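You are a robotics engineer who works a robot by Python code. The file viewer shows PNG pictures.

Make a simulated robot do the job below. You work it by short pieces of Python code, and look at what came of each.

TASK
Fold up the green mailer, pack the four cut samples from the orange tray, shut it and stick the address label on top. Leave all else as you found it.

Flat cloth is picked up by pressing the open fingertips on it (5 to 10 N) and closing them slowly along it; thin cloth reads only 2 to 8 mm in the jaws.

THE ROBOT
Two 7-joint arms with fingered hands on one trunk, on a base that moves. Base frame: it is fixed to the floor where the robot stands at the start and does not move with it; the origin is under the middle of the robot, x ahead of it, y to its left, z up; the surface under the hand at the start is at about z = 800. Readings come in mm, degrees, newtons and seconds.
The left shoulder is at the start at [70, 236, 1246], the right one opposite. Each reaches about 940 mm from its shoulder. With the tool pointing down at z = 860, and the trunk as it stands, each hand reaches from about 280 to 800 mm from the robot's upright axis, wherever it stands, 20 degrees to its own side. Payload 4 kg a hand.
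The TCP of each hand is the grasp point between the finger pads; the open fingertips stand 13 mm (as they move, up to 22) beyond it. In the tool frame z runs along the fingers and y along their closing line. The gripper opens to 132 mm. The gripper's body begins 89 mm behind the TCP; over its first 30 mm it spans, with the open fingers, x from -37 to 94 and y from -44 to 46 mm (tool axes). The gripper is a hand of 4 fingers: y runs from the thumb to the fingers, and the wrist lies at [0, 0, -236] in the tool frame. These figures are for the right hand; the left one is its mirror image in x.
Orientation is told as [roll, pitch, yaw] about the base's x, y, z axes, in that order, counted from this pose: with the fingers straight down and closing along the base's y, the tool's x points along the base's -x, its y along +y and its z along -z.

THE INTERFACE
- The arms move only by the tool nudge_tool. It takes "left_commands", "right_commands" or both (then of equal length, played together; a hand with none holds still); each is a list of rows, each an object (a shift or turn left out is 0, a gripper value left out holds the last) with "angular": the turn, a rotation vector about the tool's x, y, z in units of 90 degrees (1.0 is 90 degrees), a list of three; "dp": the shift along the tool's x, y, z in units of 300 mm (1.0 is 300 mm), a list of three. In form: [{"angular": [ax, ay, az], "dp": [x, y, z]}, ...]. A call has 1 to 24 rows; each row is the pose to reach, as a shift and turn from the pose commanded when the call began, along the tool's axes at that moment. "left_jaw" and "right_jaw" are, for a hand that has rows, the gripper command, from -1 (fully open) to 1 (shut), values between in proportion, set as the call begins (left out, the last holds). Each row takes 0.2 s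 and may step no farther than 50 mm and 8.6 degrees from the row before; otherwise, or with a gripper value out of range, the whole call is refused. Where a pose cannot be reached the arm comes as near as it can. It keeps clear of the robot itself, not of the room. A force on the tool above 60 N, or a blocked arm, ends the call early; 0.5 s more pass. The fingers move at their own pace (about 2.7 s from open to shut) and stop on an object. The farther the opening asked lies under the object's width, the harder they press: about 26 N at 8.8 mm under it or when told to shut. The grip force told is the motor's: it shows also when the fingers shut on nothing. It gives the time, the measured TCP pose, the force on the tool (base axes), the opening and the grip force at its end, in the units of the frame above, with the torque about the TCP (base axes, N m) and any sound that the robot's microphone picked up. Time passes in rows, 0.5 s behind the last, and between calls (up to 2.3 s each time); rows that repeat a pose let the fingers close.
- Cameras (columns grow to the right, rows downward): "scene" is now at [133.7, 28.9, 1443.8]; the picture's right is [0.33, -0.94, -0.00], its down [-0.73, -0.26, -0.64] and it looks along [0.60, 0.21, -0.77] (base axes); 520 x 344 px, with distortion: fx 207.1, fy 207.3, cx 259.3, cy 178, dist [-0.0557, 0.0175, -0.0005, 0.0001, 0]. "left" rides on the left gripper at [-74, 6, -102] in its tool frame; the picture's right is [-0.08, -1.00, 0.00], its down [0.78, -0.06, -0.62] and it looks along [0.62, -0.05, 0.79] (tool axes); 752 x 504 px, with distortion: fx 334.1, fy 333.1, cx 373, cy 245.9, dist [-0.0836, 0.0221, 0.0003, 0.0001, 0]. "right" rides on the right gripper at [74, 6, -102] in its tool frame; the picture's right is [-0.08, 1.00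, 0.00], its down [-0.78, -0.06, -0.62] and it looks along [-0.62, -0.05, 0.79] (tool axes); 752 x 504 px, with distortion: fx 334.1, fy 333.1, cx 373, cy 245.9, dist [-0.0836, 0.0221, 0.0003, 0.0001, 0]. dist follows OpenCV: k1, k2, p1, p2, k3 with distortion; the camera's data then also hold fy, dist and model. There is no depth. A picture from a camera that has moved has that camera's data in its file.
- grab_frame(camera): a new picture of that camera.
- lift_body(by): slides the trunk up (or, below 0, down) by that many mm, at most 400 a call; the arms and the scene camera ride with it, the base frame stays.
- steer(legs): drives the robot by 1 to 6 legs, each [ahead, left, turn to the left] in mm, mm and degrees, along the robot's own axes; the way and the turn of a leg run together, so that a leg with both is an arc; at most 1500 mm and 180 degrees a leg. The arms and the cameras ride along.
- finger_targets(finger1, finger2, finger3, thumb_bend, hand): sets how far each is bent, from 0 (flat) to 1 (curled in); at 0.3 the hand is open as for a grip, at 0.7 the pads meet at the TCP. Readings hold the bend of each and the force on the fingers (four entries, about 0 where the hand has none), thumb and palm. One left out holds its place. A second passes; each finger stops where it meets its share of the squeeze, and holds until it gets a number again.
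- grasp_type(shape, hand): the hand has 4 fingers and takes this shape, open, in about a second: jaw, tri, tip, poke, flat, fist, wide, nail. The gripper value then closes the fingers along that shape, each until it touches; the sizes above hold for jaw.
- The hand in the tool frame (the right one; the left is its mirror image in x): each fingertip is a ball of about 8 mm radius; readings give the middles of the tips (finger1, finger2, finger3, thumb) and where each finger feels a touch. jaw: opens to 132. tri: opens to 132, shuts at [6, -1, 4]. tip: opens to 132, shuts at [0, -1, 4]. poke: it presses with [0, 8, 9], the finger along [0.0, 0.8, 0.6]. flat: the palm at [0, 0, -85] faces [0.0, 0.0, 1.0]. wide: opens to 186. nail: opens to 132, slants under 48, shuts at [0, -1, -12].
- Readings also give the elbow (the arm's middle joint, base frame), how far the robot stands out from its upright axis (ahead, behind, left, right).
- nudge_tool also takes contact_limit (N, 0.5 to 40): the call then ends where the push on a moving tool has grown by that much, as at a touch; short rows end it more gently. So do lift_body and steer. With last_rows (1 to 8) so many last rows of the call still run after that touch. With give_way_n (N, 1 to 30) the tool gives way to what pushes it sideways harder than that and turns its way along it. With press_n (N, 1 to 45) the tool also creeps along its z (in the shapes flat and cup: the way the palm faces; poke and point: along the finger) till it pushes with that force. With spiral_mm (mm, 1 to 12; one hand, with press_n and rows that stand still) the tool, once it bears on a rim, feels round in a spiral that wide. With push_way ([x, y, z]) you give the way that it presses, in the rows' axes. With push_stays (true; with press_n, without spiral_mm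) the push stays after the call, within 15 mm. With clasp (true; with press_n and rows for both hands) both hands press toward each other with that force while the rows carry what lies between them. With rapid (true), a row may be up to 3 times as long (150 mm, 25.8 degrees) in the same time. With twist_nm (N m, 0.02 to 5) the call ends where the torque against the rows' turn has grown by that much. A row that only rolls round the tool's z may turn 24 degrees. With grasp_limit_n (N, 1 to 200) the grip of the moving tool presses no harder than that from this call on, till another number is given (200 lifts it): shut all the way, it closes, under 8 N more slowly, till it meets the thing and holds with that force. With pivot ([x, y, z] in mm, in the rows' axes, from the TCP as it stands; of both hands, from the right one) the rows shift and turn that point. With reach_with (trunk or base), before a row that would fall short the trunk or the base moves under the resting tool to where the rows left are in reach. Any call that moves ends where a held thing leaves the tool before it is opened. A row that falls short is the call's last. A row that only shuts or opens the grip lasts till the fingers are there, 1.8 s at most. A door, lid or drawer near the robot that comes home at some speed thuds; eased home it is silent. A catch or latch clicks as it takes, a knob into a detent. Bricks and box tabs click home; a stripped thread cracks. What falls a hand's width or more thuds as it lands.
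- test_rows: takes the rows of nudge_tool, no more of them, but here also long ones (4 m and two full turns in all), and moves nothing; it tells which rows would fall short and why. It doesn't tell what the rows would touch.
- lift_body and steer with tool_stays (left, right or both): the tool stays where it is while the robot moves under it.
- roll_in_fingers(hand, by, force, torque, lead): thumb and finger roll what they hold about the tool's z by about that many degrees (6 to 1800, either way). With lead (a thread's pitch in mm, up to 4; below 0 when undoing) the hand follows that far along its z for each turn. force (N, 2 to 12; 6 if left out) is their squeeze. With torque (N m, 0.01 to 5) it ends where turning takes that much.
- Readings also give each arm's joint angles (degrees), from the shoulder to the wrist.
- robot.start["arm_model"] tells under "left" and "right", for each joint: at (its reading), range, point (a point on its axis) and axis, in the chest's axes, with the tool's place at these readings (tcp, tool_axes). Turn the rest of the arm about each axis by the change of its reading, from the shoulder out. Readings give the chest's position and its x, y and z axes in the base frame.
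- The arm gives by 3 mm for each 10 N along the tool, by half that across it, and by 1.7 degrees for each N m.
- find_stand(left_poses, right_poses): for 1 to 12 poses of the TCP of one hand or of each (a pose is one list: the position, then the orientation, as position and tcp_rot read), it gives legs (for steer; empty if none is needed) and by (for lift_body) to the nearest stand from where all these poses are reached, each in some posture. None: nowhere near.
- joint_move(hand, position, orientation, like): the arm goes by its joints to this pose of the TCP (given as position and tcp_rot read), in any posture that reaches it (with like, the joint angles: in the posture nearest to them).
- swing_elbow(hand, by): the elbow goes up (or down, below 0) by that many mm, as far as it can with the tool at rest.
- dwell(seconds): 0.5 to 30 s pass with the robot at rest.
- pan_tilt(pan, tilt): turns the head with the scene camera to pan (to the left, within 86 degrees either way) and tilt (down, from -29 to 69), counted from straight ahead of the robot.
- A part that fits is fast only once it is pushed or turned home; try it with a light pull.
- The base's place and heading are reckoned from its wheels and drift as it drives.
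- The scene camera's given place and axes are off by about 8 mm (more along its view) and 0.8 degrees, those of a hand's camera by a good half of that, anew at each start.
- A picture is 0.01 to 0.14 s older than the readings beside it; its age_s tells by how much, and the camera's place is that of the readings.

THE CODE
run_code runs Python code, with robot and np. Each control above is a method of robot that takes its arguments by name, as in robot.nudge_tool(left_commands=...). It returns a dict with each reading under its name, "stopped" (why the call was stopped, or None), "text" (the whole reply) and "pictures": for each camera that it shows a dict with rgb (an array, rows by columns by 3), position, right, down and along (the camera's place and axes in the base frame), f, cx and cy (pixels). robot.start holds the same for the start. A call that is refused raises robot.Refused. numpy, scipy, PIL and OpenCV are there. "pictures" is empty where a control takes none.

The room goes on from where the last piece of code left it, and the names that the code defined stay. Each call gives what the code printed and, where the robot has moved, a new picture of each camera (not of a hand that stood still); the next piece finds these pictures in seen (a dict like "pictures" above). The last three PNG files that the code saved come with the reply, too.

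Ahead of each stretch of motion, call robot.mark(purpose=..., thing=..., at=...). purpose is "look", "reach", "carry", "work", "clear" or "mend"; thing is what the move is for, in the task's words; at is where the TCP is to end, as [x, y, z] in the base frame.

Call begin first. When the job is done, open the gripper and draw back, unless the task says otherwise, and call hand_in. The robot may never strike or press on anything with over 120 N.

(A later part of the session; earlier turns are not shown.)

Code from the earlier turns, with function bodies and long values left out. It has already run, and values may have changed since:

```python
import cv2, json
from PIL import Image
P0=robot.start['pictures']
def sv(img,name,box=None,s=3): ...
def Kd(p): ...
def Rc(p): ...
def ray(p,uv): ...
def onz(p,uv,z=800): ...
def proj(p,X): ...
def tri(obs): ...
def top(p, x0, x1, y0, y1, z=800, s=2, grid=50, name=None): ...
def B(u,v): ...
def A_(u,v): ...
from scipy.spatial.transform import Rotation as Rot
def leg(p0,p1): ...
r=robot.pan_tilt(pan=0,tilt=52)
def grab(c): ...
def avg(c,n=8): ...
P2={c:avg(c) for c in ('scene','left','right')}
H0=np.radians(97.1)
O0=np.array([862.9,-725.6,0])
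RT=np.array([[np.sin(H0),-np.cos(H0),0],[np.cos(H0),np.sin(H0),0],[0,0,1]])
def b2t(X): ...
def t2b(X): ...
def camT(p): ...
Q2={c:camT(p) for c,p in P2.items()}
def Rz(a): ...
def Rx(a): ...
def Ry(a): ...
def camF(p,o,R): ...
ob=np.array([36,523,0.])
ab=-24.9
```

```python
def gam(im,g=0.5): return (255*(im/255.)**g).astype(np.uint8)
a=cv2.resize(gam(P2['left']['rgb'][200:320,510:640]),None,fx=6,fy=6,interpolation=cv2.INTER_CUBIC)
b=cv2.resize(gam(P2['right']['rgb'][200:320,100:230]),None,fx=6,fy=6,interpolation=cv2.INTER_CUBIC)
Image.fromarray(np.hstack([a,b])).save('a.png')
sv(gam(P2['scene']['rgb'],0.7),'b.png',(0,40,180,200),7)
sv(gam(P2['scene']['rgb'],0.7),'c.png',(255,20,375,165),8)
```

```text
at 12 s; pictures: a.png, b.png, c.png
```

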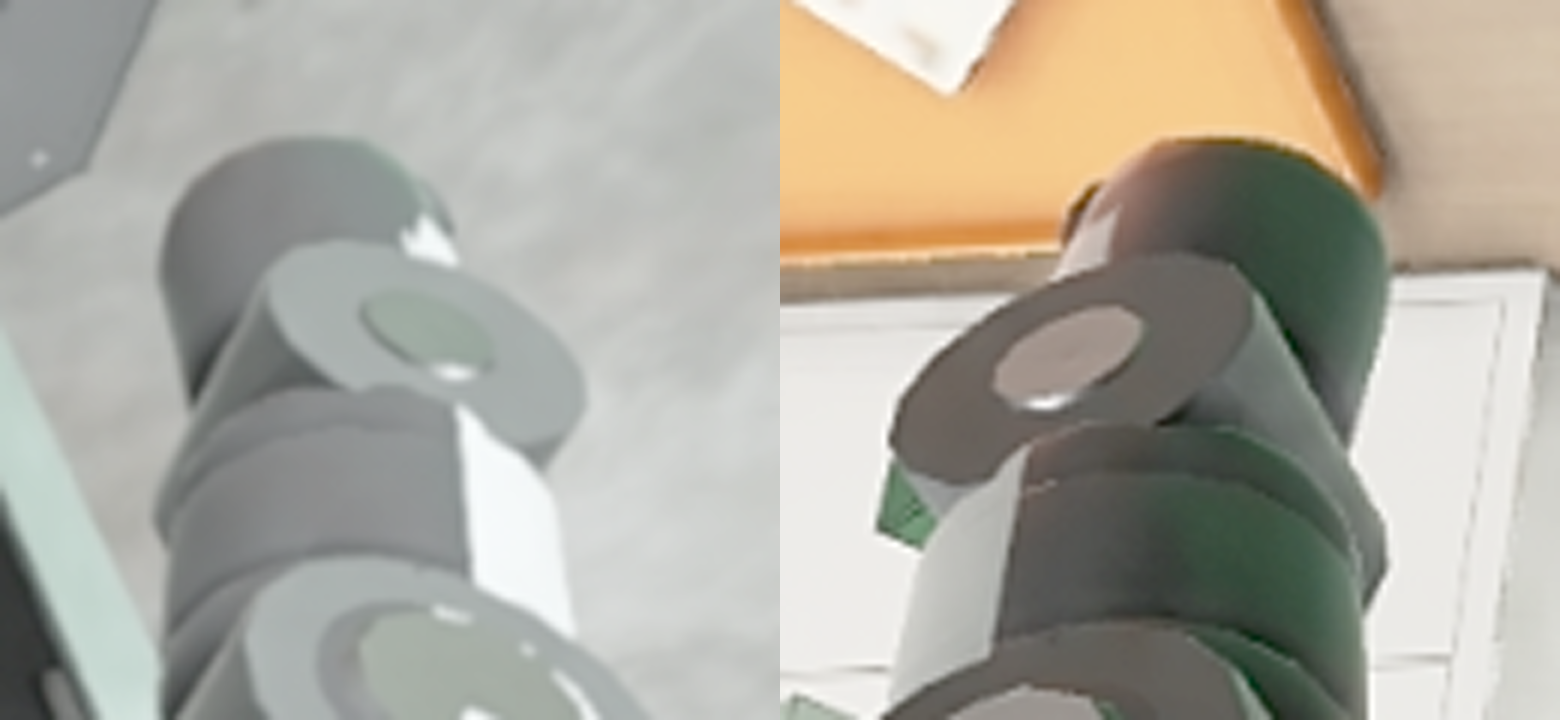

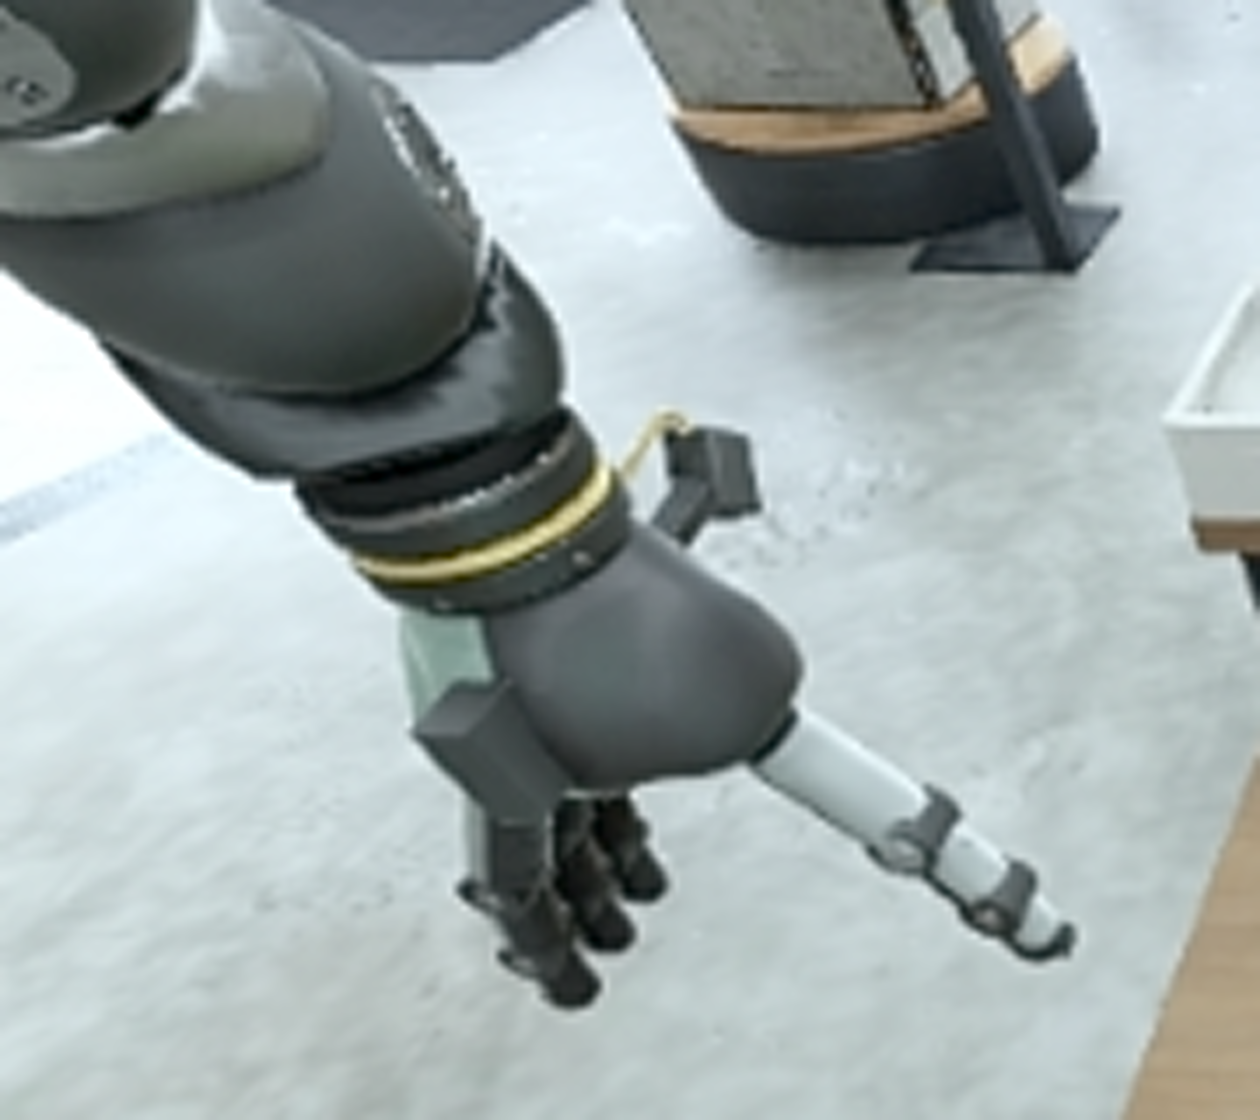

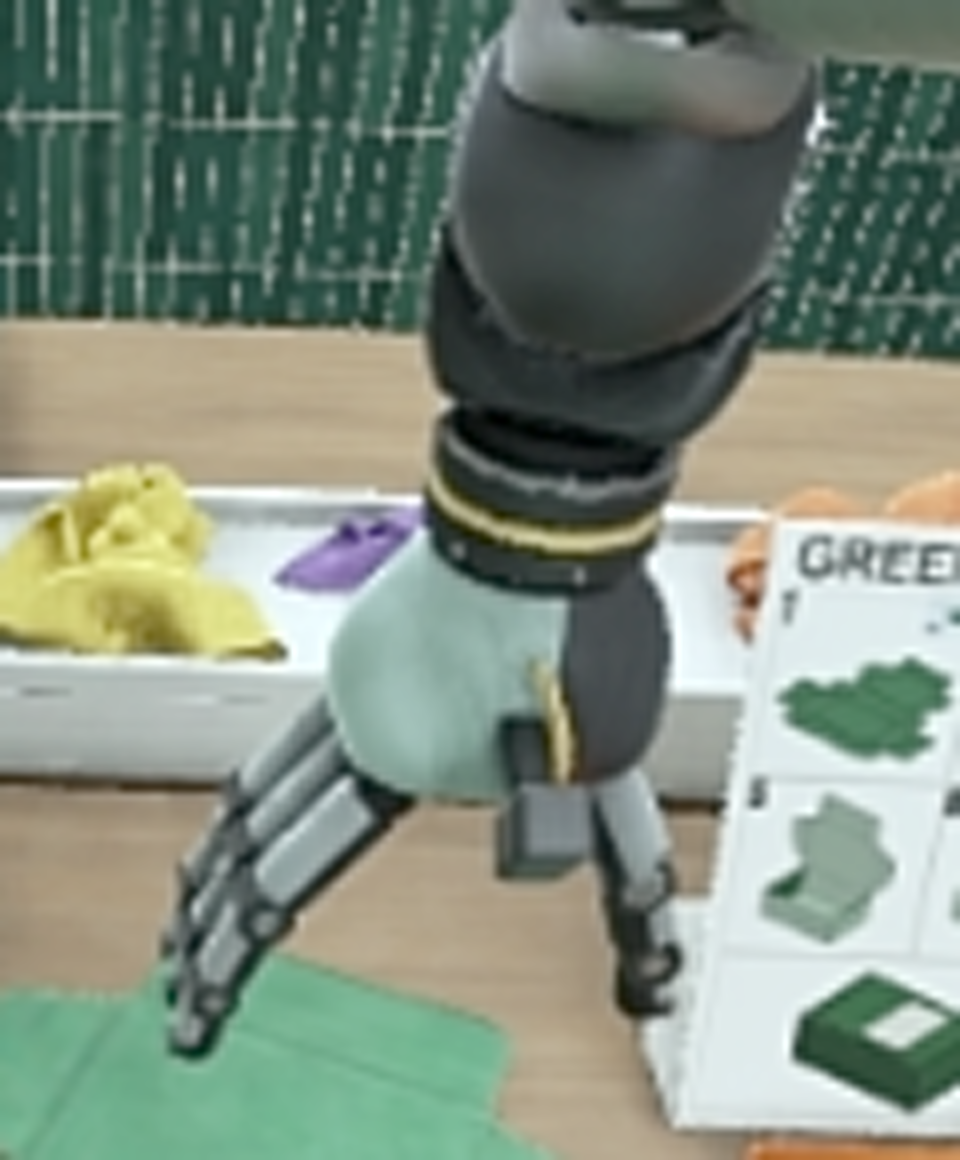

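```python
from scipy.optimize import least_squares
from scipy.spatial.transform import Slerp
from scipy.interpolate import CubicSpline, PchipInterpolator
np.set_printoptions(precision=1,suppress=True,linewidth=170)
R00=np.diag([-1.,1,-1])
def rpy2R(rpy): return RT@Rot.from_euler('xyz',rpy,degrees=True).as_matrix()@R00
def R2rpy(R): return Rot.from_matrix(RT.T@R@R00).as_euler('xyz',degrees=True)
RN=np.diag([1.,-1,-1])   # neutral: fingers down, tool x to the right, fingers on the robot's side
LAST=dict(r); CMD={}
def pose(h,r=None):
    r=r or LAST
    return b2t(r[h+'_position']),rpy2R(r[h+'_tcp_rot'])
def tips(h,r=None):
    r=r or LAST;p,R=pose(h,r);return p+np.array(r[h+'_fingertips'])@R.T
def force(h,r=None): r=r or LAST;return RT@np.array(r[h+'_wrist_force'])
for h in('left','right'): CMD[h]=pose(h)
def upd(r,show=True,hands=('left','right')):
    LAST.update(r)
    if show:
        print('t',r.get('time'),'stopped:',r['stopped'])
        known=set(robot.start.keys())
        for k in r:
            if k not in known: print('  ',k,r[k])
        for h in hands:
            p,R=pose(h)
            print(' ',h,p,'z',(R[:,2]*100).round(),'y',(R[:,1]*100).round(),'F',force(h),'M',(RT@np.array(r[h+'_moment'])*100).round(),'w',r[h+'_gripper_width'],'g',r[h+'_gripper_force'],'ff',r[h+'_finger forces'],'q',np.array(r[h+'_joint angles']).round())
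    return r
def rows(h,poses,frm=None):
    p0,R0=frm or CMD[h]
    return [{'dp':(R0.T@(np.array(p,float)-p0)/300).tolist(),'angular':(Rot.from_matrix(R0.T@R).as_rotvec()/(np.pi/2)).tolist()} for p,R in poses]
def ang(Ra,Rb): return np.degrees(Rot.from_matrix(Ra.T@Rb).magnitude())
def path(keys,step=40,astep=7.5,n=None,ease=True):
    # smooth path through key poses (first = start); returns the poses after the start
    P=np.array([k[0] for k in keys],float);Rs=Rot.from_matrix([k[1] for k in keys])
    d=[max(np.linalg.norm(P[i+1]-P[i])/step,ang(keys[i][1],keys[i+1][1])/astep,1e-3) for i in range(len(keys)-1)]
    s=np.r_[0,np.cumsum(d)]
    f=PchipInterpolator(s,P) if len(keys)>2 else (lambda t:P[0]+np.outer(t/s[-1],P[1]-P[0]))
    sl=Slerp(s,Rs)
    m=n or max(1,int(np.ceil(s[-1])))
    while True:
        t=np.linspace(0,1,m+1)
        if ease and m>3: t=0.7*t+0.3*(3*t**2-2*t**3)
        t=np.clip(t*s[-1],0,s[-1]);pp=f(t);rr=sl(t).as_matrix()
        ok=np.linalg.norm(np.diff(pp,axis=0),axis=1).max()<=min(49,step*1.25) and max(ang(rr[i],rr[i+1]) for i in range(m))<=8.5
        if ok or n: return [(pp[i],rr[i]) for i in range(1,m+1)]
        m+=1
def play(L=None,R=None,lj=None,rj=None,show=True,**kw):
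    d={'left':L,'right':R};n=max(len(v) for v in d.values() if v)
    for h in d:
        if d[h]: d[h]=list(d[h])+[d[h][-1]]*(n-len(d[h]))
    for i in range(0,n,24):
        a=dict(kw)
        for h,j in(('left',lj),('right',rj)):
            if d[h]:
                a[h+'_commands']=rows(h,d[h][i:i+24])
                if j is not None and i==0: a[h+'_jaw']=float(j)
        r=robot.nudge_tool(**a)
        for h in d:
            if d[h]:
                CMD[h]=d[h][i:i+24][-1]
                if r['stopped'] or 'press_n' in kw or 'give_way_n' in kw: CMD[h]=pose(h,r)
        last=bool(r['stopped']) or i+24>=n
        upd(r,show and last)
        if r['stopped']: break
    return r
def test(L=None,R=None):
    a={}
    if L:a['left_commands']=rows('left',L[:24])
    if R:a['right_commands']=rows('right',R[:24])
    t=robot.test_rows(**a);print(t['text']);return t
def mark(purpose,thing,p): robot.mark(purpose=purpose,thing=thing,at=[float(round(x)) for x in t2b(p)])
def jawv(w): return float(np.clip(1-2*w/132,-1,1))
# arm kinematics
AM=robot.start['arm_model']
def chest(r=None):
    r=r or LAST;return b2t(r['chest position']),RT@np.array(r['chest axes']).T
def fk(h,q,ch=None):
    m=AM[h];R=np.eye(3);t=np.zeros(3);pts=[]
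    for i in range(7):
        c=np.array(m['point'][i]);a=np.array(m['axis'][i]);a=a/np.linalg.norm(a)
        pts.append(R@c+t)
        Ri=Rot.from_rotvec(a*np.radians(q[i]-m['at'][i])).as_matrix()
        t=t+R@(c-Ri@c);R=R@Ri
    cp,cR=ch or chest()
    return cp+cR@(R@np.array(m['tcp'])+t),cR@R@np.array(m['tool_axes']).T,cp+np.array(pts)@cR.T
def ik(h,p,R,q0=None,ch=None,w=0.02):
    rg=np.array(AM[h]['range']);q0=np.array(LAST[h+'_joint angles'] if q0 is None else q0,float)
    mid=rg.mean(1);hw=(rg[:,1]-rg[:,0])/2
    def f(q):
        a,b,_=fk(h,q,ch)
        return np.r_[a-p,Rot.from_matrix(b.T@R).as_rotvec()*300,w*(q-q0)*0.3,2*((q-mid)/hw)**6]
    s=least_squares(f,np.clip(q0,rg[:,0]+1,rg[:,1]-1),bounds=(rg[:,0],rg[:,1]),max_nfev=60)
    return s.x,np.linalg.norm(s.fun[:6])
for h in('left','right'): print(pose(h)[0],fk(h,LAST[h+'_joint angles'])[0],ang(pose(h)[1],fk(h,LAST[h+'_joint angles'])[1]))
# box model: angles F,B (walls) eFR,eFL,eBR,eBL (ears) R,Rs,Ri,L,Ls,Li (side: outer, strip, inner) lid,wR,wL,tuck
def hinge(T,c,ax,a):
    R=Rot.from_rotvec(np.array(ax,float)*np.radians(a)).as_matrix();c=np.array(c,float)
    M=np.eye(4);M[:3,:3]=R;M[:3,3]=c-R@c;return T@M
def frames(S):
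    g=lambda k:S.get(k,0.)
    T=np.eye(4);T[:3,:3]=Rz(S['a']);T[:3,3]=[S['x'],S['y'],S.get('z',803.)]
    F={'base':T}
    F['F']=hinge(T,[0,-77.5,0],[-1,0,0],g('F'));F['B']=hinge(T,[0,77.5,0],[1,0,0],g('B'))
    F['lid']=hinge(F['B'],[0,153,0],[1,0,0],g('lid'));F['tuck']=hinge(F['lid'],[0,304,0],[1,0,0],g('tuck'))
    for s,n in((1,'R'),(-1,'L')):
        ax=[0,-s,0]
        F['eF'+n]=hinge(F['F'],[116*s,0,0],ax,g('eF'+n));F['eB'+n]=hinge(F['B'],[116*s,0,0],ax,g('eB'+n))
        F['w'+n]=hinge(F['lid'],[108*s,0,0],ax,g('w'+n))
        F[n]=hinge(T,[119*s,0,0],ax,g(n));F[n+'s']=hinge(F[n],[196*s,0,0],ax,g(n+'s'));F[n+'i']=hinge(F[n+'s'],[202*s,0,0],ax,g(n+'i'))
    return F
POLY={'base':[(-119,-77.5),(119,-77.5),(119,77.5),(-119,77.5)],'F':[(-116,-77.5),(116,-77.5),(116,-151),(-116,-151)],'B':[(-116,77.5),(116,77.5),(116,153),(-116,153)],
 'lid':[(-108,153),(108,153),(108,304),(-108,304)],'tuck':[(-103,304),(103,304),(103,357),(99,367),(88,372),(-88,372),(-99,367),(-103,357)]}
for s,n in((1,'R'),(-1,'L')):
    e=[(116,80.5),(186,80.5),(189,84),(189,135),(165,147),(116,150)]
    POLY['eB'+n]=[(s*a,b) for a,b in e];POLY['eF'+n]=[(s*a,-b) for a,b in e]
    POLY['w'+n]=[(s*a,b) for a,b in[(108,155),(124,159),(140,170),(158,191),(174.5,219),(174.5,273),(108,296)]]
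    POLY[n]=[(s*119,-78),(s*196,-78),(s*196,78),(s*119,78)];POLY[n+'s']=[(s*196,-74),(s*202,-74),(s*202,74),(s*196,74)]
    POLY[n+'i']=[(s*202,-74),(s*276,-71),(s*276,71),(s*202,74)]
def bp(S,k,u,v,w=0): return (frames(S)[k]@[u,v,w,1])[:3]
def polys(S):
    F=frames(S);return {k:(np.c_[np.array(P),np.zeros(len(P)),np.ones(len(P))]@F[k].T)[:,:3] for k,P in POLY.items()}
def over(p,S,name,box=None,s=2,pts=None,g=1):
    im=p['rgb'] if g==1 else gam(p['rgb'],g)
    x0,y0=(box[:2] if box else (0,0))
    if box: im=im[box[1]:box[3],box[0]:box[2]]
    im=cv2.resize(np.ascontiguousarray(im),None,fx=s,fy=s,interpolation=cv2.INTER_CUBIC)
    tp=lambda X:((proj(p,X)-[x0,y0]+.5)*s-.5)
    if S:
        for k,P in polys(S).items():
            for i in range(len(P)):
                uv=tp(np.linspace(P[i],P[(i+1)%len(P)],8))
                for j in range(7):
                    if np.abs(uv[j:j+2]).max()<3000: cv2.line(im,tuple(int(x) for x in uv[j].round()),tuple(int(x) for x in uv[j+1].round()),(255,0,255),1,cv2.LINE_AA)
    if pts is not None:
        for uv in tp(pts):
            if np.abs(uv).max()<3000: cv2.drawMarker(im,tuple(int(x) for x in uv.round()),(255,255,0),0,12,1)
    if name: Image.fromarray(im).save(name)
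    return im
S={'x':35.,'y':523.4,'a':-24.9}
# scene camera correction from blank corners picked in the rectified scene picture
pick={(-276,-71):(230,765),(-276,71):(333,563),(276,71):(1112,941),(276,-71):(1021,1142),(-189,-135):(312,914),(174.5,273):(1100,590),(-174.5,273):(608,346),(-119,-78):(453,884),(119,-78):(793,1046),(-119,78):(556,656),(119,78):(897,823),(108,154):(936,712),(189,135):(1032,790),(0,-141):(577,1057)}
XY=np.array([[-400+u/1.6,1050-v/1.6,800] for u,v in pick.values()]);UV=proj(Q2['scene'],XY)
XW=np.array([bp(S,'base',*k) for k in pick])
def corr(p,c):
    q=dict(p);R=Rc(p);R2=Rot.from_rotvec(np.radians(c[:3])).as_matrix()@R
    q['position']=p['position']+np.array(c[3:6])@R;q['right'],q['down'],q['along']=R2;return q
fit=least_squares(lambda c:np.r_[(proj(corr(Q2['scene'],c),XW)-UV).ravel()/0.4,c[:3]/0.8,c[3:5]/6,c[5]/10],np.zeros(6))
CC={'scene':fit.x,'left':np.zeros(6),'right':np.zeros(6)};print(fit.x*10,fit.fun[:-6]*0.4)
def cam(c,n=3): return corr(camT(avg(c,n)),CC[c])
over(corr(Q2['scene'],CC['scene']),S,'a.png',(170,120,370,280),6,pts=tips('right'));
```

```text
[-333.2  443.7 1072.7] [-332.1  440.1 1073.8] 0.2488957043333994
[ 127.1  544.5 1084.6] [ 128.7  539.1 1086.3] 0.18708345060542655
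[ -3.   -6.    8.6  35.3 -40.5 -81.6] [ 0.1 -0.1 -0.9 -0.1  0.3  0.1 -0.2 -0.  -0.   0.3  0.5 -0.2  0.2  0.2 -0.2 -0.2 -0.1 -0.1  0.2  0.6 -0.   0.2 -0.8 -0.3  0.3  0.3  0.6 -0.6]
at 12 s; pictures: a.png
```

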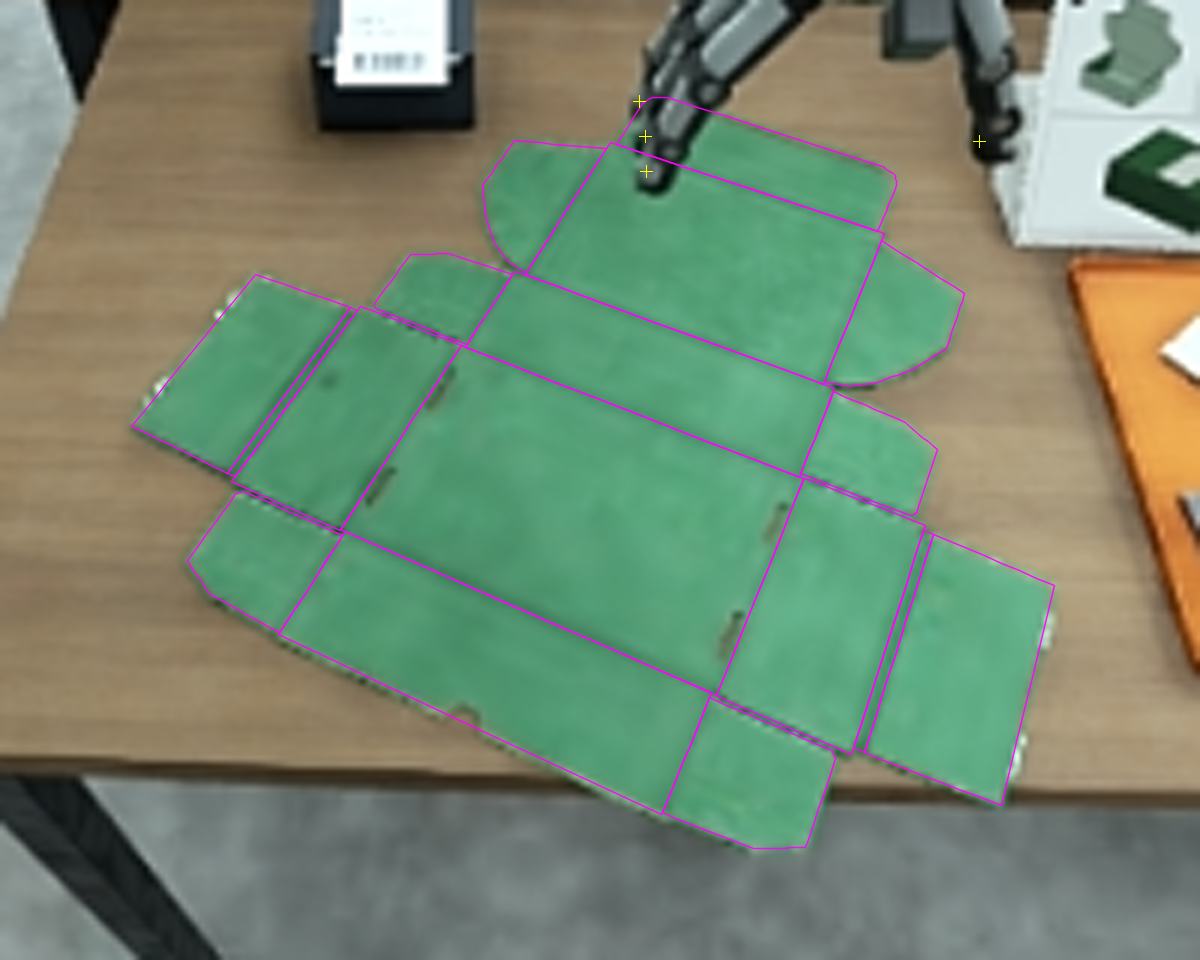

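```python
RA=np.array([[0,-1,0],[-1,0,0],[0,0,-1.]]).T   # right hand: thumb to the right, fingers to the left, camera on the robot's side
def RR(t,az=0): return Rz(az)@Ry(t)@RA          # tilt t: points to the left and down, thumb below; az turns about the vertical
def mir(R): return np.diag([-1.,1,1])@R@np.diag([-1.,1,1])
print(RR(60)[:,2],RR(60)[:,1])
def chk(h,tip,loc,R,q0=None,lab=''):
    p=np.array(tip,float)-R@loc
    q,e=ik(h,p,R,q0);_,_,pts=fk(h,q)
    print(lab,'err %.1f'%e,q.round(),'elb',pts[3].round(),'wr',pts[5].round());return q
TH=np.array([0,-76,4.])
for t,az,tip in[(60,-90,(80,335,785)),(60,-60,(80,335,785)),(45,-60,(80,335,785)),(60,-45,(80,335,785)),(30,-60,(80,390,860)),(70,0,(305,465,812)),(70,0,(220,700,812)),(70,30,(200,760,812)),(50,50,(100,560,860)),(20,60,(100,560,860)),(0,90,(100,560,860)),(0,0,(200,465,860))]:
    chk('right',tip,TH,RR(t,az),lab=str((t,az)))
chk('left',(10,545,824),np.zeros(3),Rz(-25)@RN)
chk('left',(-5,480,824),np.zeros(3),RN)
r=robot.test_rows(left_commands=rows('left',path([CMD['left'],(np.array([18,547,860.]),Rz(-25)@RN)])));print(r['text'])
```

```text
[-0.9  0.  -0.5] [-0.5  0.   0.9]
(60, -90) err 0.1 [  62.   26. -122.  134.  -30. -114.  148.] elb [ 363.  345. 1077.] wr [ 80. 165. 971.]
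(60, -60) err 0.0 [ 16.  52. -95. 138.  56. -38.  12.] elb [ 489.  130. 1014.] wr [165. 188. 971.]
(45, -60) err 0.0 [  38.   51. -102.  139.   33.  -64.   41.] elb [ 485.  214. 1051.] wr [ 138.  234. 1009.]
(60, -45) err 0.0 [  30.   62. -100.  137.   31.  -31.   31.] elb [ 529.  158. 1080.] wr [200. 215. 971.]
(30, -60) err 0.0 [  91.   33. -106.  132.  -65.  -37.  153.] elb [ 398.  377. 1244.] wr [ 107.  343. 1106.]
(70, 0) err 0.0 [ 63.  71. -93.  85. -35.  61.  26.] elb [ 554.  194. 1179.] wr [505. 465. 966.]
(70, 0) err 5.4 [  68.   20. -109.   11.   -0.   90.   63.] elb [ 327.  376. 1110.] wr [418. 694. 968.]
(70, 30) err 115.0 [  74.   15. -123.   10.   -0.  100.   55.] elb [ 299.  393. 1136.] wr [ 364.  728. 1022.]
(50, 50) err 0.0 [  96.   12. -131.   56.  -60.   76.   -2.] elb [ 284.  413. 1261.] wr [ 187.  664. 1073.]
(20, 60) err 0.0 [ 100.   18. -118.   85.  -64.   32.    8.] elb [ 318.  404. 1292.] wr [ 105.  569. 1112.]
(0, 90) err 0.0 [ 101.   22. -118.  104.  -64.    4.   -9.] elb [ 342.  396. 1297.] wr [ 100.  484. 1100.]
(0, 0) err 0.0 [ 101.   27. -118.  110.  -65.    2.   81.] elb [ 369.  387. 1296.] wr [ 124.  465. 1100.]
 err 170.9 [-66. 147.  48. 115. -39.   4. -36.] elb [-404.  354. 1351.] wr [-167.  469. 1126.]
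 err 145.2 [-66. 147.  48. 121. -40.   1.  -8.] elb [-404.  354. 1351.] wr [-161.  434. 1119.]
left hand would fall short: row 6, 7, 8, 9, 10, 11 (row 6: joint 1, 2 at its end (1 is at the shoulder); short by 30.0 mm and 4.0 degrees; the last pose is in reach with the trunk moved by -100.0 mm; with reach_with the robot looks for a place from which the rows are in reach)
left fingertips at the last pose, as now bent (base frame): [[769.0, -245.0, 855.0], [791.0, -252.0, 855.0], [813.0, -259.0, 855.0], [837.0, -109.0, 856.0]]
at 12 s; pictures: scene
```

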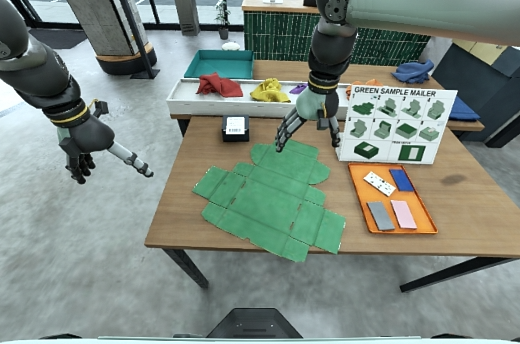

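```python
rng=np.random.default_rng(0)
def multi(h,p,R,n=25,ch=None):
    rg=np.array(AM[h]['range']);out=[]
    for i in range(n):
        q,e=ik(h,p,R,rng.uniform(rg[:,0],rg[:,1]),ch=ch,w=0.0)
        if e<1.5 and not any(np.abs(q-o).max()<15 for o in out): out.append(q)
    for q in out:
        _,_,pts=fk(h,q,ch);print(q.round(),'elb',pts[3].round(),'margin',np.minimum(q-rg[:,0],rg[:,1]-q).min().round())
    return out
multi('left',np.array([18,547,880.]),Rz(-25)@RN);print()
multi('left',np.array([-5,480,824.]),RN);print()
multi('right',np.array([80,335,785.])-RR(60,-60)@TH,RR(60,-60));print()
multi('right',np.array([220,600,812.])-RR(70,0)@TH,RR(70,0));
```

```text
[ 101.    1. -118.   78.  -65.   16.  -37.] elb [-213.  412. 1297.] margin 19.0

[  95.    7. -117.   93.  -64.    3.   -5.] elb [-252.  416. 1260.] margin 20.0

[ 10.  52. -88. 138.  52. -37.  11.] elb [ 489.  109. 1010.] margin 6.0
[  80.   13. -141.  137.  -74. -105. -165.] elb [ 294.  401. 1160.] margin 6.0
[160. 136. 127. 138.  30. -35.   7.] elb [459.  -4. 988.] margin 6.0
[-39.  24. -26. 139.   4. -34.   0.] elb [ 364. -112.  976.] margin 5.0
[-17.  45. -55. 138.  32. -35.   7.] elb [464.   6. 989.] margin 6.0

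[ 67.  46. -88.  58. -46.  62.  24.] elb [ 463.  312. 1142.] margin 38.0
at 12 s; pictures: none, as the robot has not moved
```

```python
F2=np.array([0,74,5.])
for t,az in[(25,-90),(25,-70),(25,-55),(20,-55),(25,-40)]:
    q=chk('right',(120,285,785),F2,RR(t,az),lab=str((t,az)))
    q=chk('right',(100,400,860),F2,RR(t,az),q0=q,lab='   ')
Rf=RR(22,-55);pf=np.array([135,275,790.])-Rf@F2
pr=path([CMD['right'],(np.array([200,330,960.]),RR(12,-35)),(pf,Rf)])
test(R=pr);print(len(pr))
```

```text
(25, -90) err 0.0 [ 28.  45. -98. 140. -34. -96. 130.] elb [ 460.  188. 1007.] wr [120. 116. 972.]
    err 0.0 [  12.   40.  -68.  142.   10. -100.   63.] elb [438. 138. 971.] wr [ 100.  231. 1047.]
(25, -70) err 0.3 [  62.   34. -130.  142.  -60.  -82.  165.] elb [ 412.  325. 1089.] wr [177. 126. 973.]
    err 3.7 [  70.   39. -103.  143.  -83.  -55.  172.] elb [ 432.  337. 1142.] wr [ 161.  243. 1046.]
(25, -55) err 0.1 [  22.   69. -102.  143.   22.  -58.   41.] elb [ 548.  120. 1099.] wr [217. 147. 972.]
    err 0.1 [ 64.  56. -96. 143. -61. -48. 126.] elb [ 508.  263. 1149.] wr [ 197.  262. 1047.]
(20, -55) err 0.4 [ 20.  67. -85. 144. -20. -64.  75.] elb [ 545.  127. 1095.] wr [207. 161. 986.]
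    err 0.1 [  79.   50. -107.  143.  -65.  -41.  139.] elb [ 481.  309. 1190.] wr [ 187.  276. 1061.]
(25, -40) err 0.0 [  34.   75. -100.  141.   -9.  -46.   54.] elb [ 563.  130. 1142.] wr [249. 176. 972.]
    err 0.0 [ 54.  65. -82. 139. -56. -35.  97.] elb [ 537.  213. 1145.] wr [ 229.  291. 1047.]
right hand would fall short: row 6, 7, 8, 9, 10, 11, 12, 13 (row 6: joint 4, 5 at its end (1 is at the shoulder); short by 11.0 mm and 1.0 degrees; the last pose is in reach with the trunk moved by 50.0 mm; with reach_with the robot looks for a place from which the rows are in reach)
right fingertips at the last pose, as now bent (base frame): [[947.0, -454.0, 790.0], [964.0, -439.0, 790.0], [981.0, -424.0, 790.0], [1057.0, -542.0, 735.0]]
13
at 12 s; pictures: scene
```

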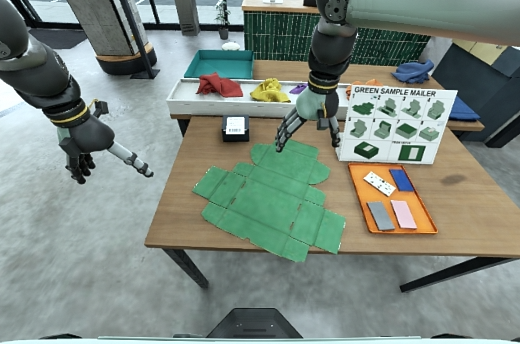

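```python
mark("reach","green mailer",pose('right')[0]+[50,-80,0])
r=upd(robot.steer(legs=[[-80,-50,0]]))
for h in CMD: CMD[h]=pose(h)
print(b2t(r['robot x, y, heading'][:2]+[0]),r['robot x, y, heading'])
for t,az in[(25,-70),(25,-55),(25,-40)]:
    q=chk('right',(150,300,785),F2,RR(t,az),lab=str((t,az)))
    q=chk('right',(140,415,860),F2,RR(t,az),q0=q,lab='   ')
Rf=RR(24,-55);pf=np.array([165,285,785.])-Rf@F2
pr=path([CMD['right'],(np.array([230,345,915.]),RR(12,-30)),(pf,Rf)])
test(R=pr);print(len(pr));print(np.array([p+R@F2 for p,R in pr]));print(np.array([p+R@TH for p,R in pr]))
```

```text
t 13.3 stopped: None
  left [-282.6  360.3 1071. ] z [   0.   -0. -100.] y [-100.    0.    0.] F [0.3 0.2 0.6] M [1. 1. 3.] w 131.8 g 0.0 ff [0.0, 0.1, 0.0, 0.1, 0.0, 0.0] q [ -20.  139.   20.  121.  -56.   33. -120.]
  right [ 178.8  458.4 1084.7] z [   0.   -0. -100.] y [-100.   -0.   -0.] F [-0.5 -1.3  0.2] M [-1.  1. -1.] w 131.8 g 0.0 ff [0.0, 0.1, 0.0, 0.0, 0.0, 0.1] q [ 120.   24. -108.   94.  -84.   27.   66.]
[ 49.9 -86.9   0. ] [923.2, -805.7, 97.0]
(25, -70) err 0.0 [ 39.  50. -88. 134. -52. -68. 122.] elb [ 533.  140. 1057.] wr [208. 141. 972.]
    err 0.0 [  78.   41. -103.  129.  -66.  -43.  150.] elb [ 491.  258. 1180.] wr [ 198.  256. 1047.]
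(25, -55) err 0.0 [ 46.  60. -96. 134. -33. -54.  94.] elb [ 570.  128. 1104.] wr [247. 162. 972.]
    err 0.0 [ 70.  52. -94. 128. -58. -36. 119.] elb [ 538.  209. 1163.] wr [ 237.  277. 1047.]
(25, -40) err 0.0 [ 50.  64. -97. 132. -34. -40.  79.] elb [ 584.  121. 1129.] wr [279. 191. 972.]
    err 0.0 [ 68.  56. -90. 123. -54. -25.  95.] elb [ 558.  186. 1165.] wr [ 269.  306. 1047.]
every row is in reach
right fingertips at the last pose, as now bent (base frame): [[973.0, -438.0, 785.0], [990.0, -423.0, 785.0], [1007.0, -407.0, 785.0], [1082.0, -524.0, 725.0]]
11
[[ 116.8  449.  1058.3]
 [ 129.8  437.5 1033.5]
 [ 142.6  424.3 1006. ]
 [ 154.   409.4  976.6]
 [ 162.6  393.2  946.1]
 [ 167.6  375.5  915.3]
 [ 170.5  356.5  885.1]
 [ 171.8  337.2  856.3]
 [ 171.2  318.3  829.5]
 [ 168.8  300.7  805.5]
 [ 165.   285.   785. ]]
[[ 266.4  438.3 1055.3]
 [ 277.8  414.5 1025.5]
 [ 287.4  387.7  992.3]
 [ 293.8  358.8  956.8]
 [ 295.5  328.6  920. ]
 [ 292.2  298.4  882.9]
 [ 286.2  269.3  846.2]
 [ 278.   241.4  811.2]
 [ 267.7  215.4  778.6]
 [ 255.9  192.1  749.6]
 [ 243.8  172.4  724.9]]
at 13 s; pictures: scene, right, left
```

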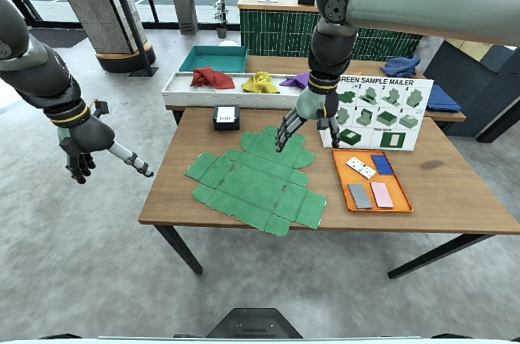

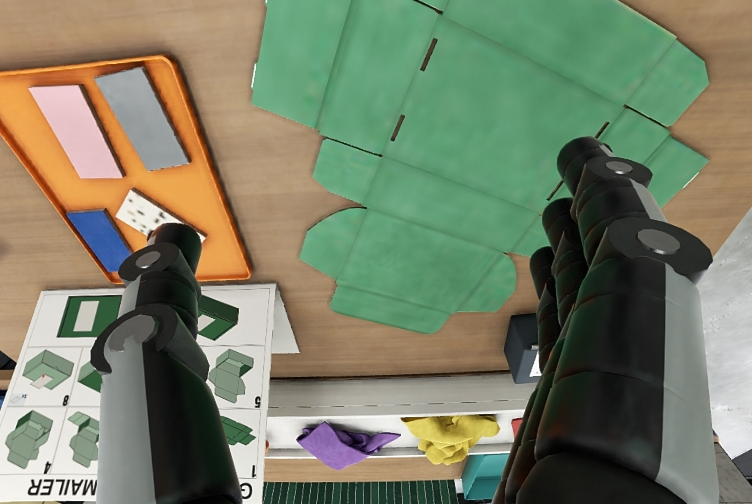

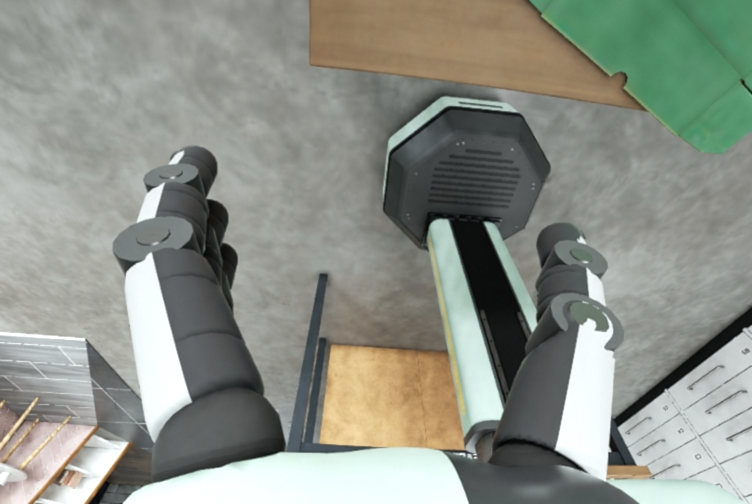

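```python
P3={c:cam(c,5) for c in('scene','left','right')}
over(P3['right'],S,'a.png',(230,0,752,350),2.5)
Rf=RR(24,-55);pf=np.array([170,272,785.])-Rf@F2
pr=path([CMD['right'],(np.array([235,300,920.]),RR(12,-30)),(pf,Rf)])
mark("reach","green mailer's front wall",pf)
play(R=pr)
ph=bp(S,'base',-25,15,0);ph[2]=895
Rh=Rz(S['a'])@RN
q,e=ik('left',ph,Rh,[98,12,-115,80,-62,14,-33],w=0.1);print(q,e)
mark("reach","green mailer's base",ph)
r=upd(robot.joint_move(hand='left',position=t2b(ph).tolist(),orientation=R2rpy(Rh).tolist(),like=q.tolist()))
CMD['left']=(ph,Rh)
```

```text
t 16.5 stopped: None
   right joints allow a turn about the tool's z of [80.0, -270.0]
  left [-282.4  360.7 1071.1] z [   0.   -0. -100.] y [-100.    0.   -0.] F [ 0.1 -0.4 -0.1] M [0. 0. 2.] w 131.8 g 0.2 ff [0.1, 0.1, 0.1, 0.1, 0.0, 0.1] q [ -20.  139.   20.  121.  -56.   33. -120.]
  right [209.2 214.1 759.9] z [-23.  33. -91.] y [-53.  75.  41.] F [ 1.2 -0.2  0.2] M [-1.  3. -1.] w 131.8 g 0.1 ff [0.1, 0.1, 0.0, 0.0, 0.1, 0.0] q [  66.   61. -125.  139.  -16.  -55.   90.]
[ 100.1   -0.9 -123.1   58.2  -66.    25.7  -53.3] 0.03573075122484807
t 22.9 stopped: None
  left [ 18.9 547.5 894.4] z [   0.   -0. -100.] y [-42. -91.   0.] F [-0.6 -0.  -0.7] M [0. 0. 4.] w 131.8 g 0.1 ff [0.0, 0.0, 0.0, 0.0, 0.0, 0.0] q [ 100.    0. -121.   60.  -67.   24.  -54.]
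  right [209.4 214.2 759.9] z [-23.  34. -91.] y [-53.  74.  41.] F [0.4 0.  0.4] M [ 1. -0.  3.] w 131.8 g 0.0 ff [0.0, 0.1, 0.1, 0.0, 0.1, 0.0] q [  66.   60. -126.  138.  -15.  -55.   89.]
at 23 s; pictures: scene, right, left, a.png
```

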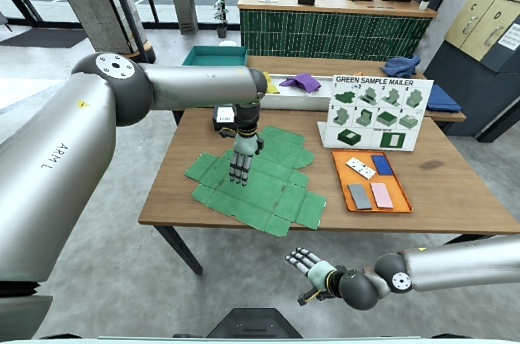

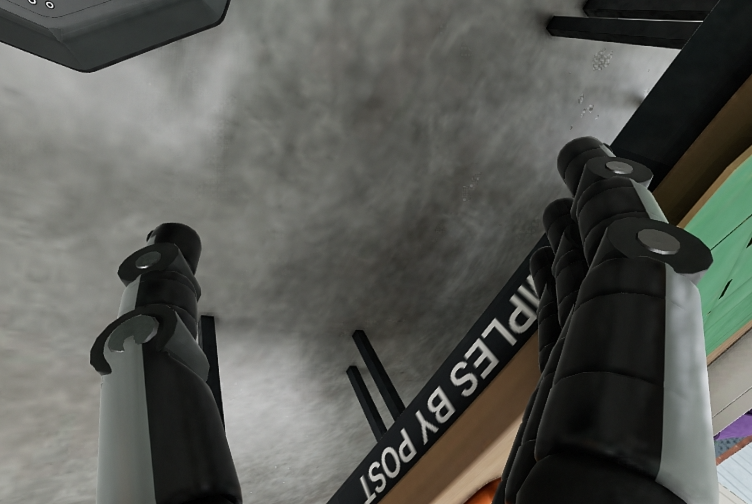

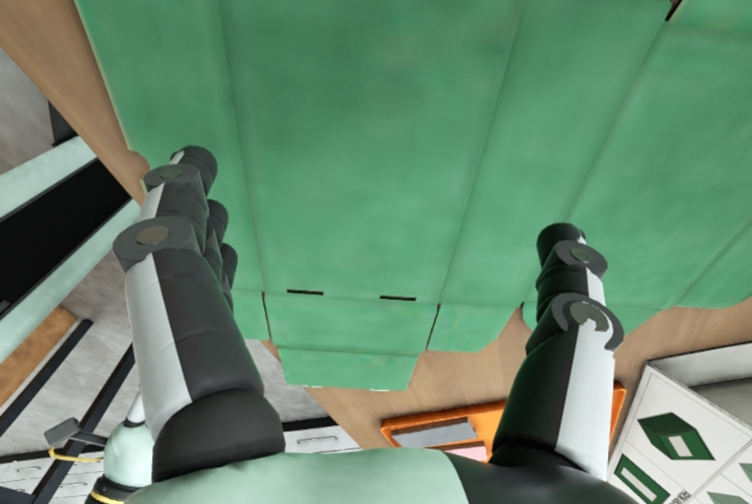

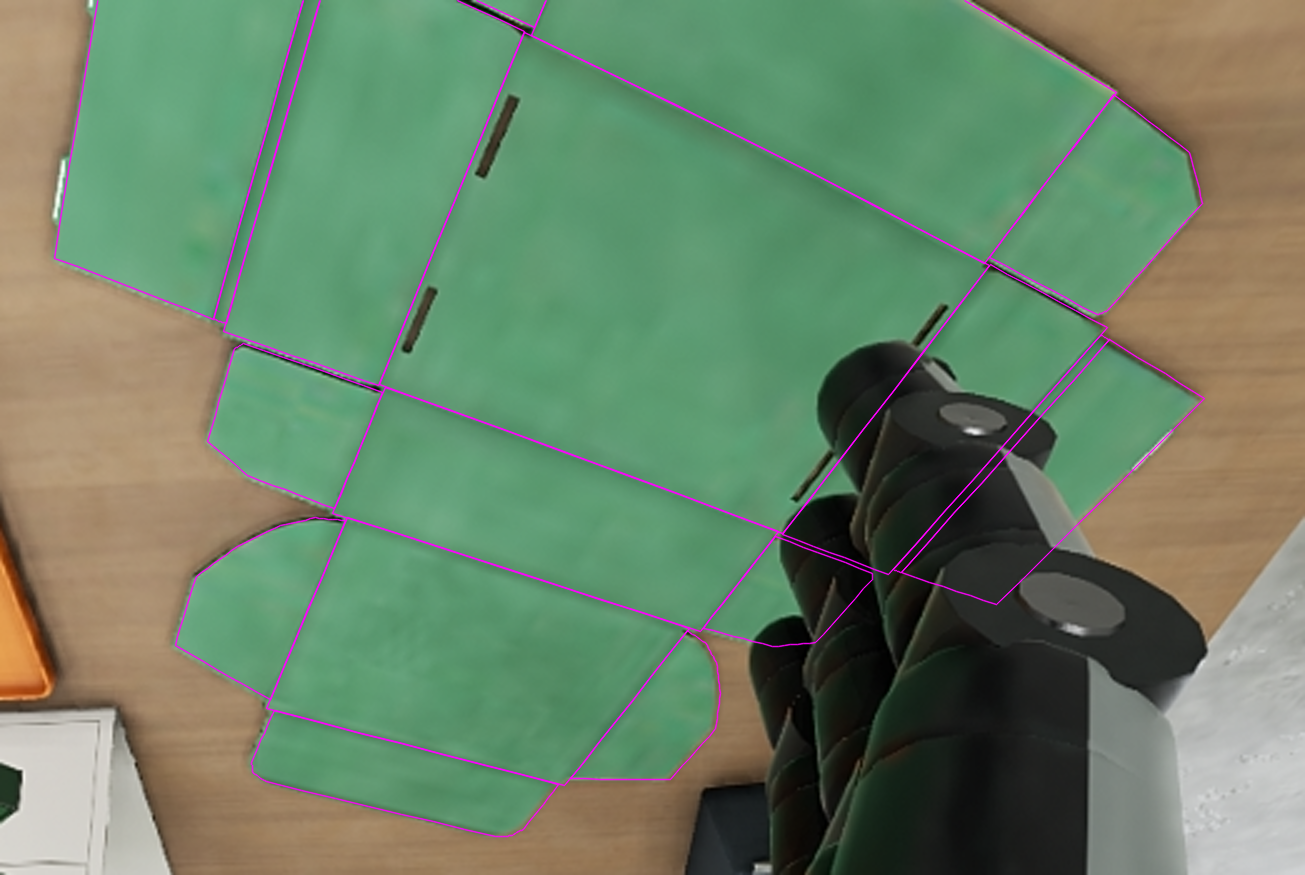

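```python
P4={c:cam(c,3) for c in('scene','left','right')}
pd=ph.copy();pd[2]=836
mark("reach","green mailer's base",[ph[0],ph[1],824])
play(L=path([CMD['left'],(pd,Rh)],n=7),lj=jawv(50))
print(np.array(LAST['left_fingertips']))
pd2=ph.copy();pd2[2]=812
play(L=path([CMD['left'],(pd2,Rh)],n=8,ease=False),contact_limit=4)
print(tips('left'))
```

```text
t 24.8 stopped: None
   left joints allow a turn about the tool's z of [130.0, -240.0]
  left [ 19.3 546.6 835.6] z [   0.   -0. -100.] y [-42. -91.   0.] F [ 0.7 -1.2  0.1] M [ 2. -2. -1.] w 56.0 g 0.0 ff [0.0, 0.0, 0.0, 0.0, 0.0, 0.0] q [  94.   -1. -123.   56.  -63.   21.  -54.]
  right [209.4 214.2 759.9] z [-23.  34. -91.] y [-53.  74.  41.] F [ 0.7 -0.9  1.1] M [-2.  3.  0.] w 131.8 g 0.0 ff [0.1, 0.1, 0.0, 0.1, 0.0, 0.1] q [  66.   60. -126.  138.  -15.  -55.   89.]
[[-23.6  34.    6.4]
 [ -0.1  34.1   6.2]
 [ 23.5  34.4   6.2]
 [  0.3 -39.6   3.8]]
t 26.9 stopped: stopped in row 8 (left hand): the force on the tool changed by as much as was asked; the commanded pose now lies on the row's line, as far along as the tool got
   left joints allow a turn about the tool's z of [130.0, -250.0]
   stopped in row 8 (left hand) the force on the tool changed by as much as was asked; the commanded pose now lies on the row's line, as far along as the tool got
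  left [ 18.4 547.2 818.2] z [   0.   -0. -100.] y [-42. -91.   0.] F [ 1.1  0.7 -0.6] M [1. 3. 0.] w 50.1 g 0.1 ff [0.3, 0.0, 0.0, 0.1, 0.1, 0.1] q [  92.   -2. -124.   53.  -62.   21.  -55.]
  right [209.4 214.3 759.9] z [-24.  34. -91.] y [-53.  74.  41.] F [-0.8 -0.3  0.3] M [0. 0. 1.] w 131.8 g 0.0 ff [0.1, 0.0, 0.1, 0.0, 0.0, 0.1] q [  66.   60. -126.  138.  -15.  -55.   89.]
[[-15.8 526.9 813.4]
 [  4.3 516.9 813.3]
 [ 25.7 508.1 813.5]
 [ 33.  578.  814.4]]
at 27 s; pictures: scene, left
```

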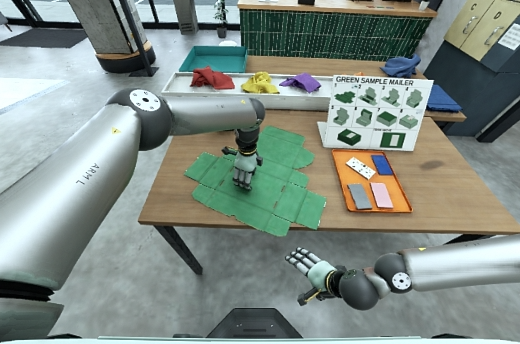

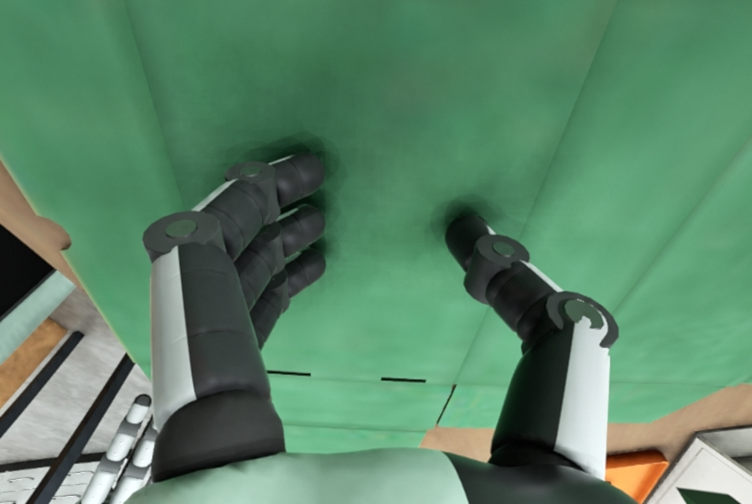

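```python
p0,R0=CMD['left']
pt=np.array([35,495,p0[2]])
mark("work","green mailer (square it to the table edge)",pt)
mid=(p0+pt)/2+[0,-8,0]
rowsL=[(p0,R0)]*3+path([(p0,R0),(mid,Rz(-14)@RN),(pt,RN)],n=10)
play(L=rowsL,press_n=8)
print(LAST['text'][:600])
S={'x':60.,'y':480.,'a':0.,'z':804.}
P5={c:cam(c,3) for c in('scene','left')}
over(P5['scene'],S,'a.png',(150,100,370,260),6,pts=tips('left'));over(P5['left'],S,'b.png',None,1.7);
```

```text
t 30.0 stopped: None
   left_touch [[-22.2, 35.4, 14.8], [1.3, 33.7, 15.3], [24.5, 34.0, 15.5], None]
   left joints allow a turn about the tool's z of [170.0, -200.0]
  left [ 32.4 496.9 818.7] z [  -0.    0. -100.] y [  -0. -100.   -0.] F [-2.7  1.2  9. ] M [-31.   6.  -8.] w 51.1 g 0.0 ff [3.6, 3.3, 2.7, 0.0, 0.1, 0.1] q [  90.    4. -114.   68.  -68.    8.  -24.]
  right [209.1 213.8 760.1] z [-24.  34. -91.] y [-53.  74.  41.] F [0.2 0.2 0.5] M [-2. -1.  2.] w 131.8 g 0.0 ff [0.0, 0.0, 0.0, 0.0, 0.0, 0.0] q [  66.   60. -126.  138.  -15.  -55.   89.]
time: 30.0
left_position: [833.6, -228.5, 818.7]
left_tcp_rot: [-0.2, -0.2, -173.0]
left_wrist_force: [-2.8, 0.9, 9.0]
left_moment: [-0.31, 0.02, -0.08]
left_gripper_width: 51.1
left_gripper_force: 0.0
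left_shape: jaw
left_bend: [0.54, 0.54, 0.54, 0.55]
left_finger forces: [3.6, 3.3, 2.7, 0.0, 0.1, 0.1]
left_fingertips: [[-23.2, 34.6, 5.6], [0.1, 34.0, 4.9], [23.3, 34.7, 3.9], [0.2, -34.7, 3.1]]
left_touch: [[-22.2, 35.4, 14.8], [1.3, 33.7, 15.3], [24.5, 34.0, 15.5], -]
left_joint angles: [89.8, 3.6, -113.9, 67.5, -67.7, 8.5, -24.4]
left_elbow: [645.1, -418.6, 1234.5]
right_position: [1044.0,
at 30 s; pictures: scene, left, a.png, b.png
```

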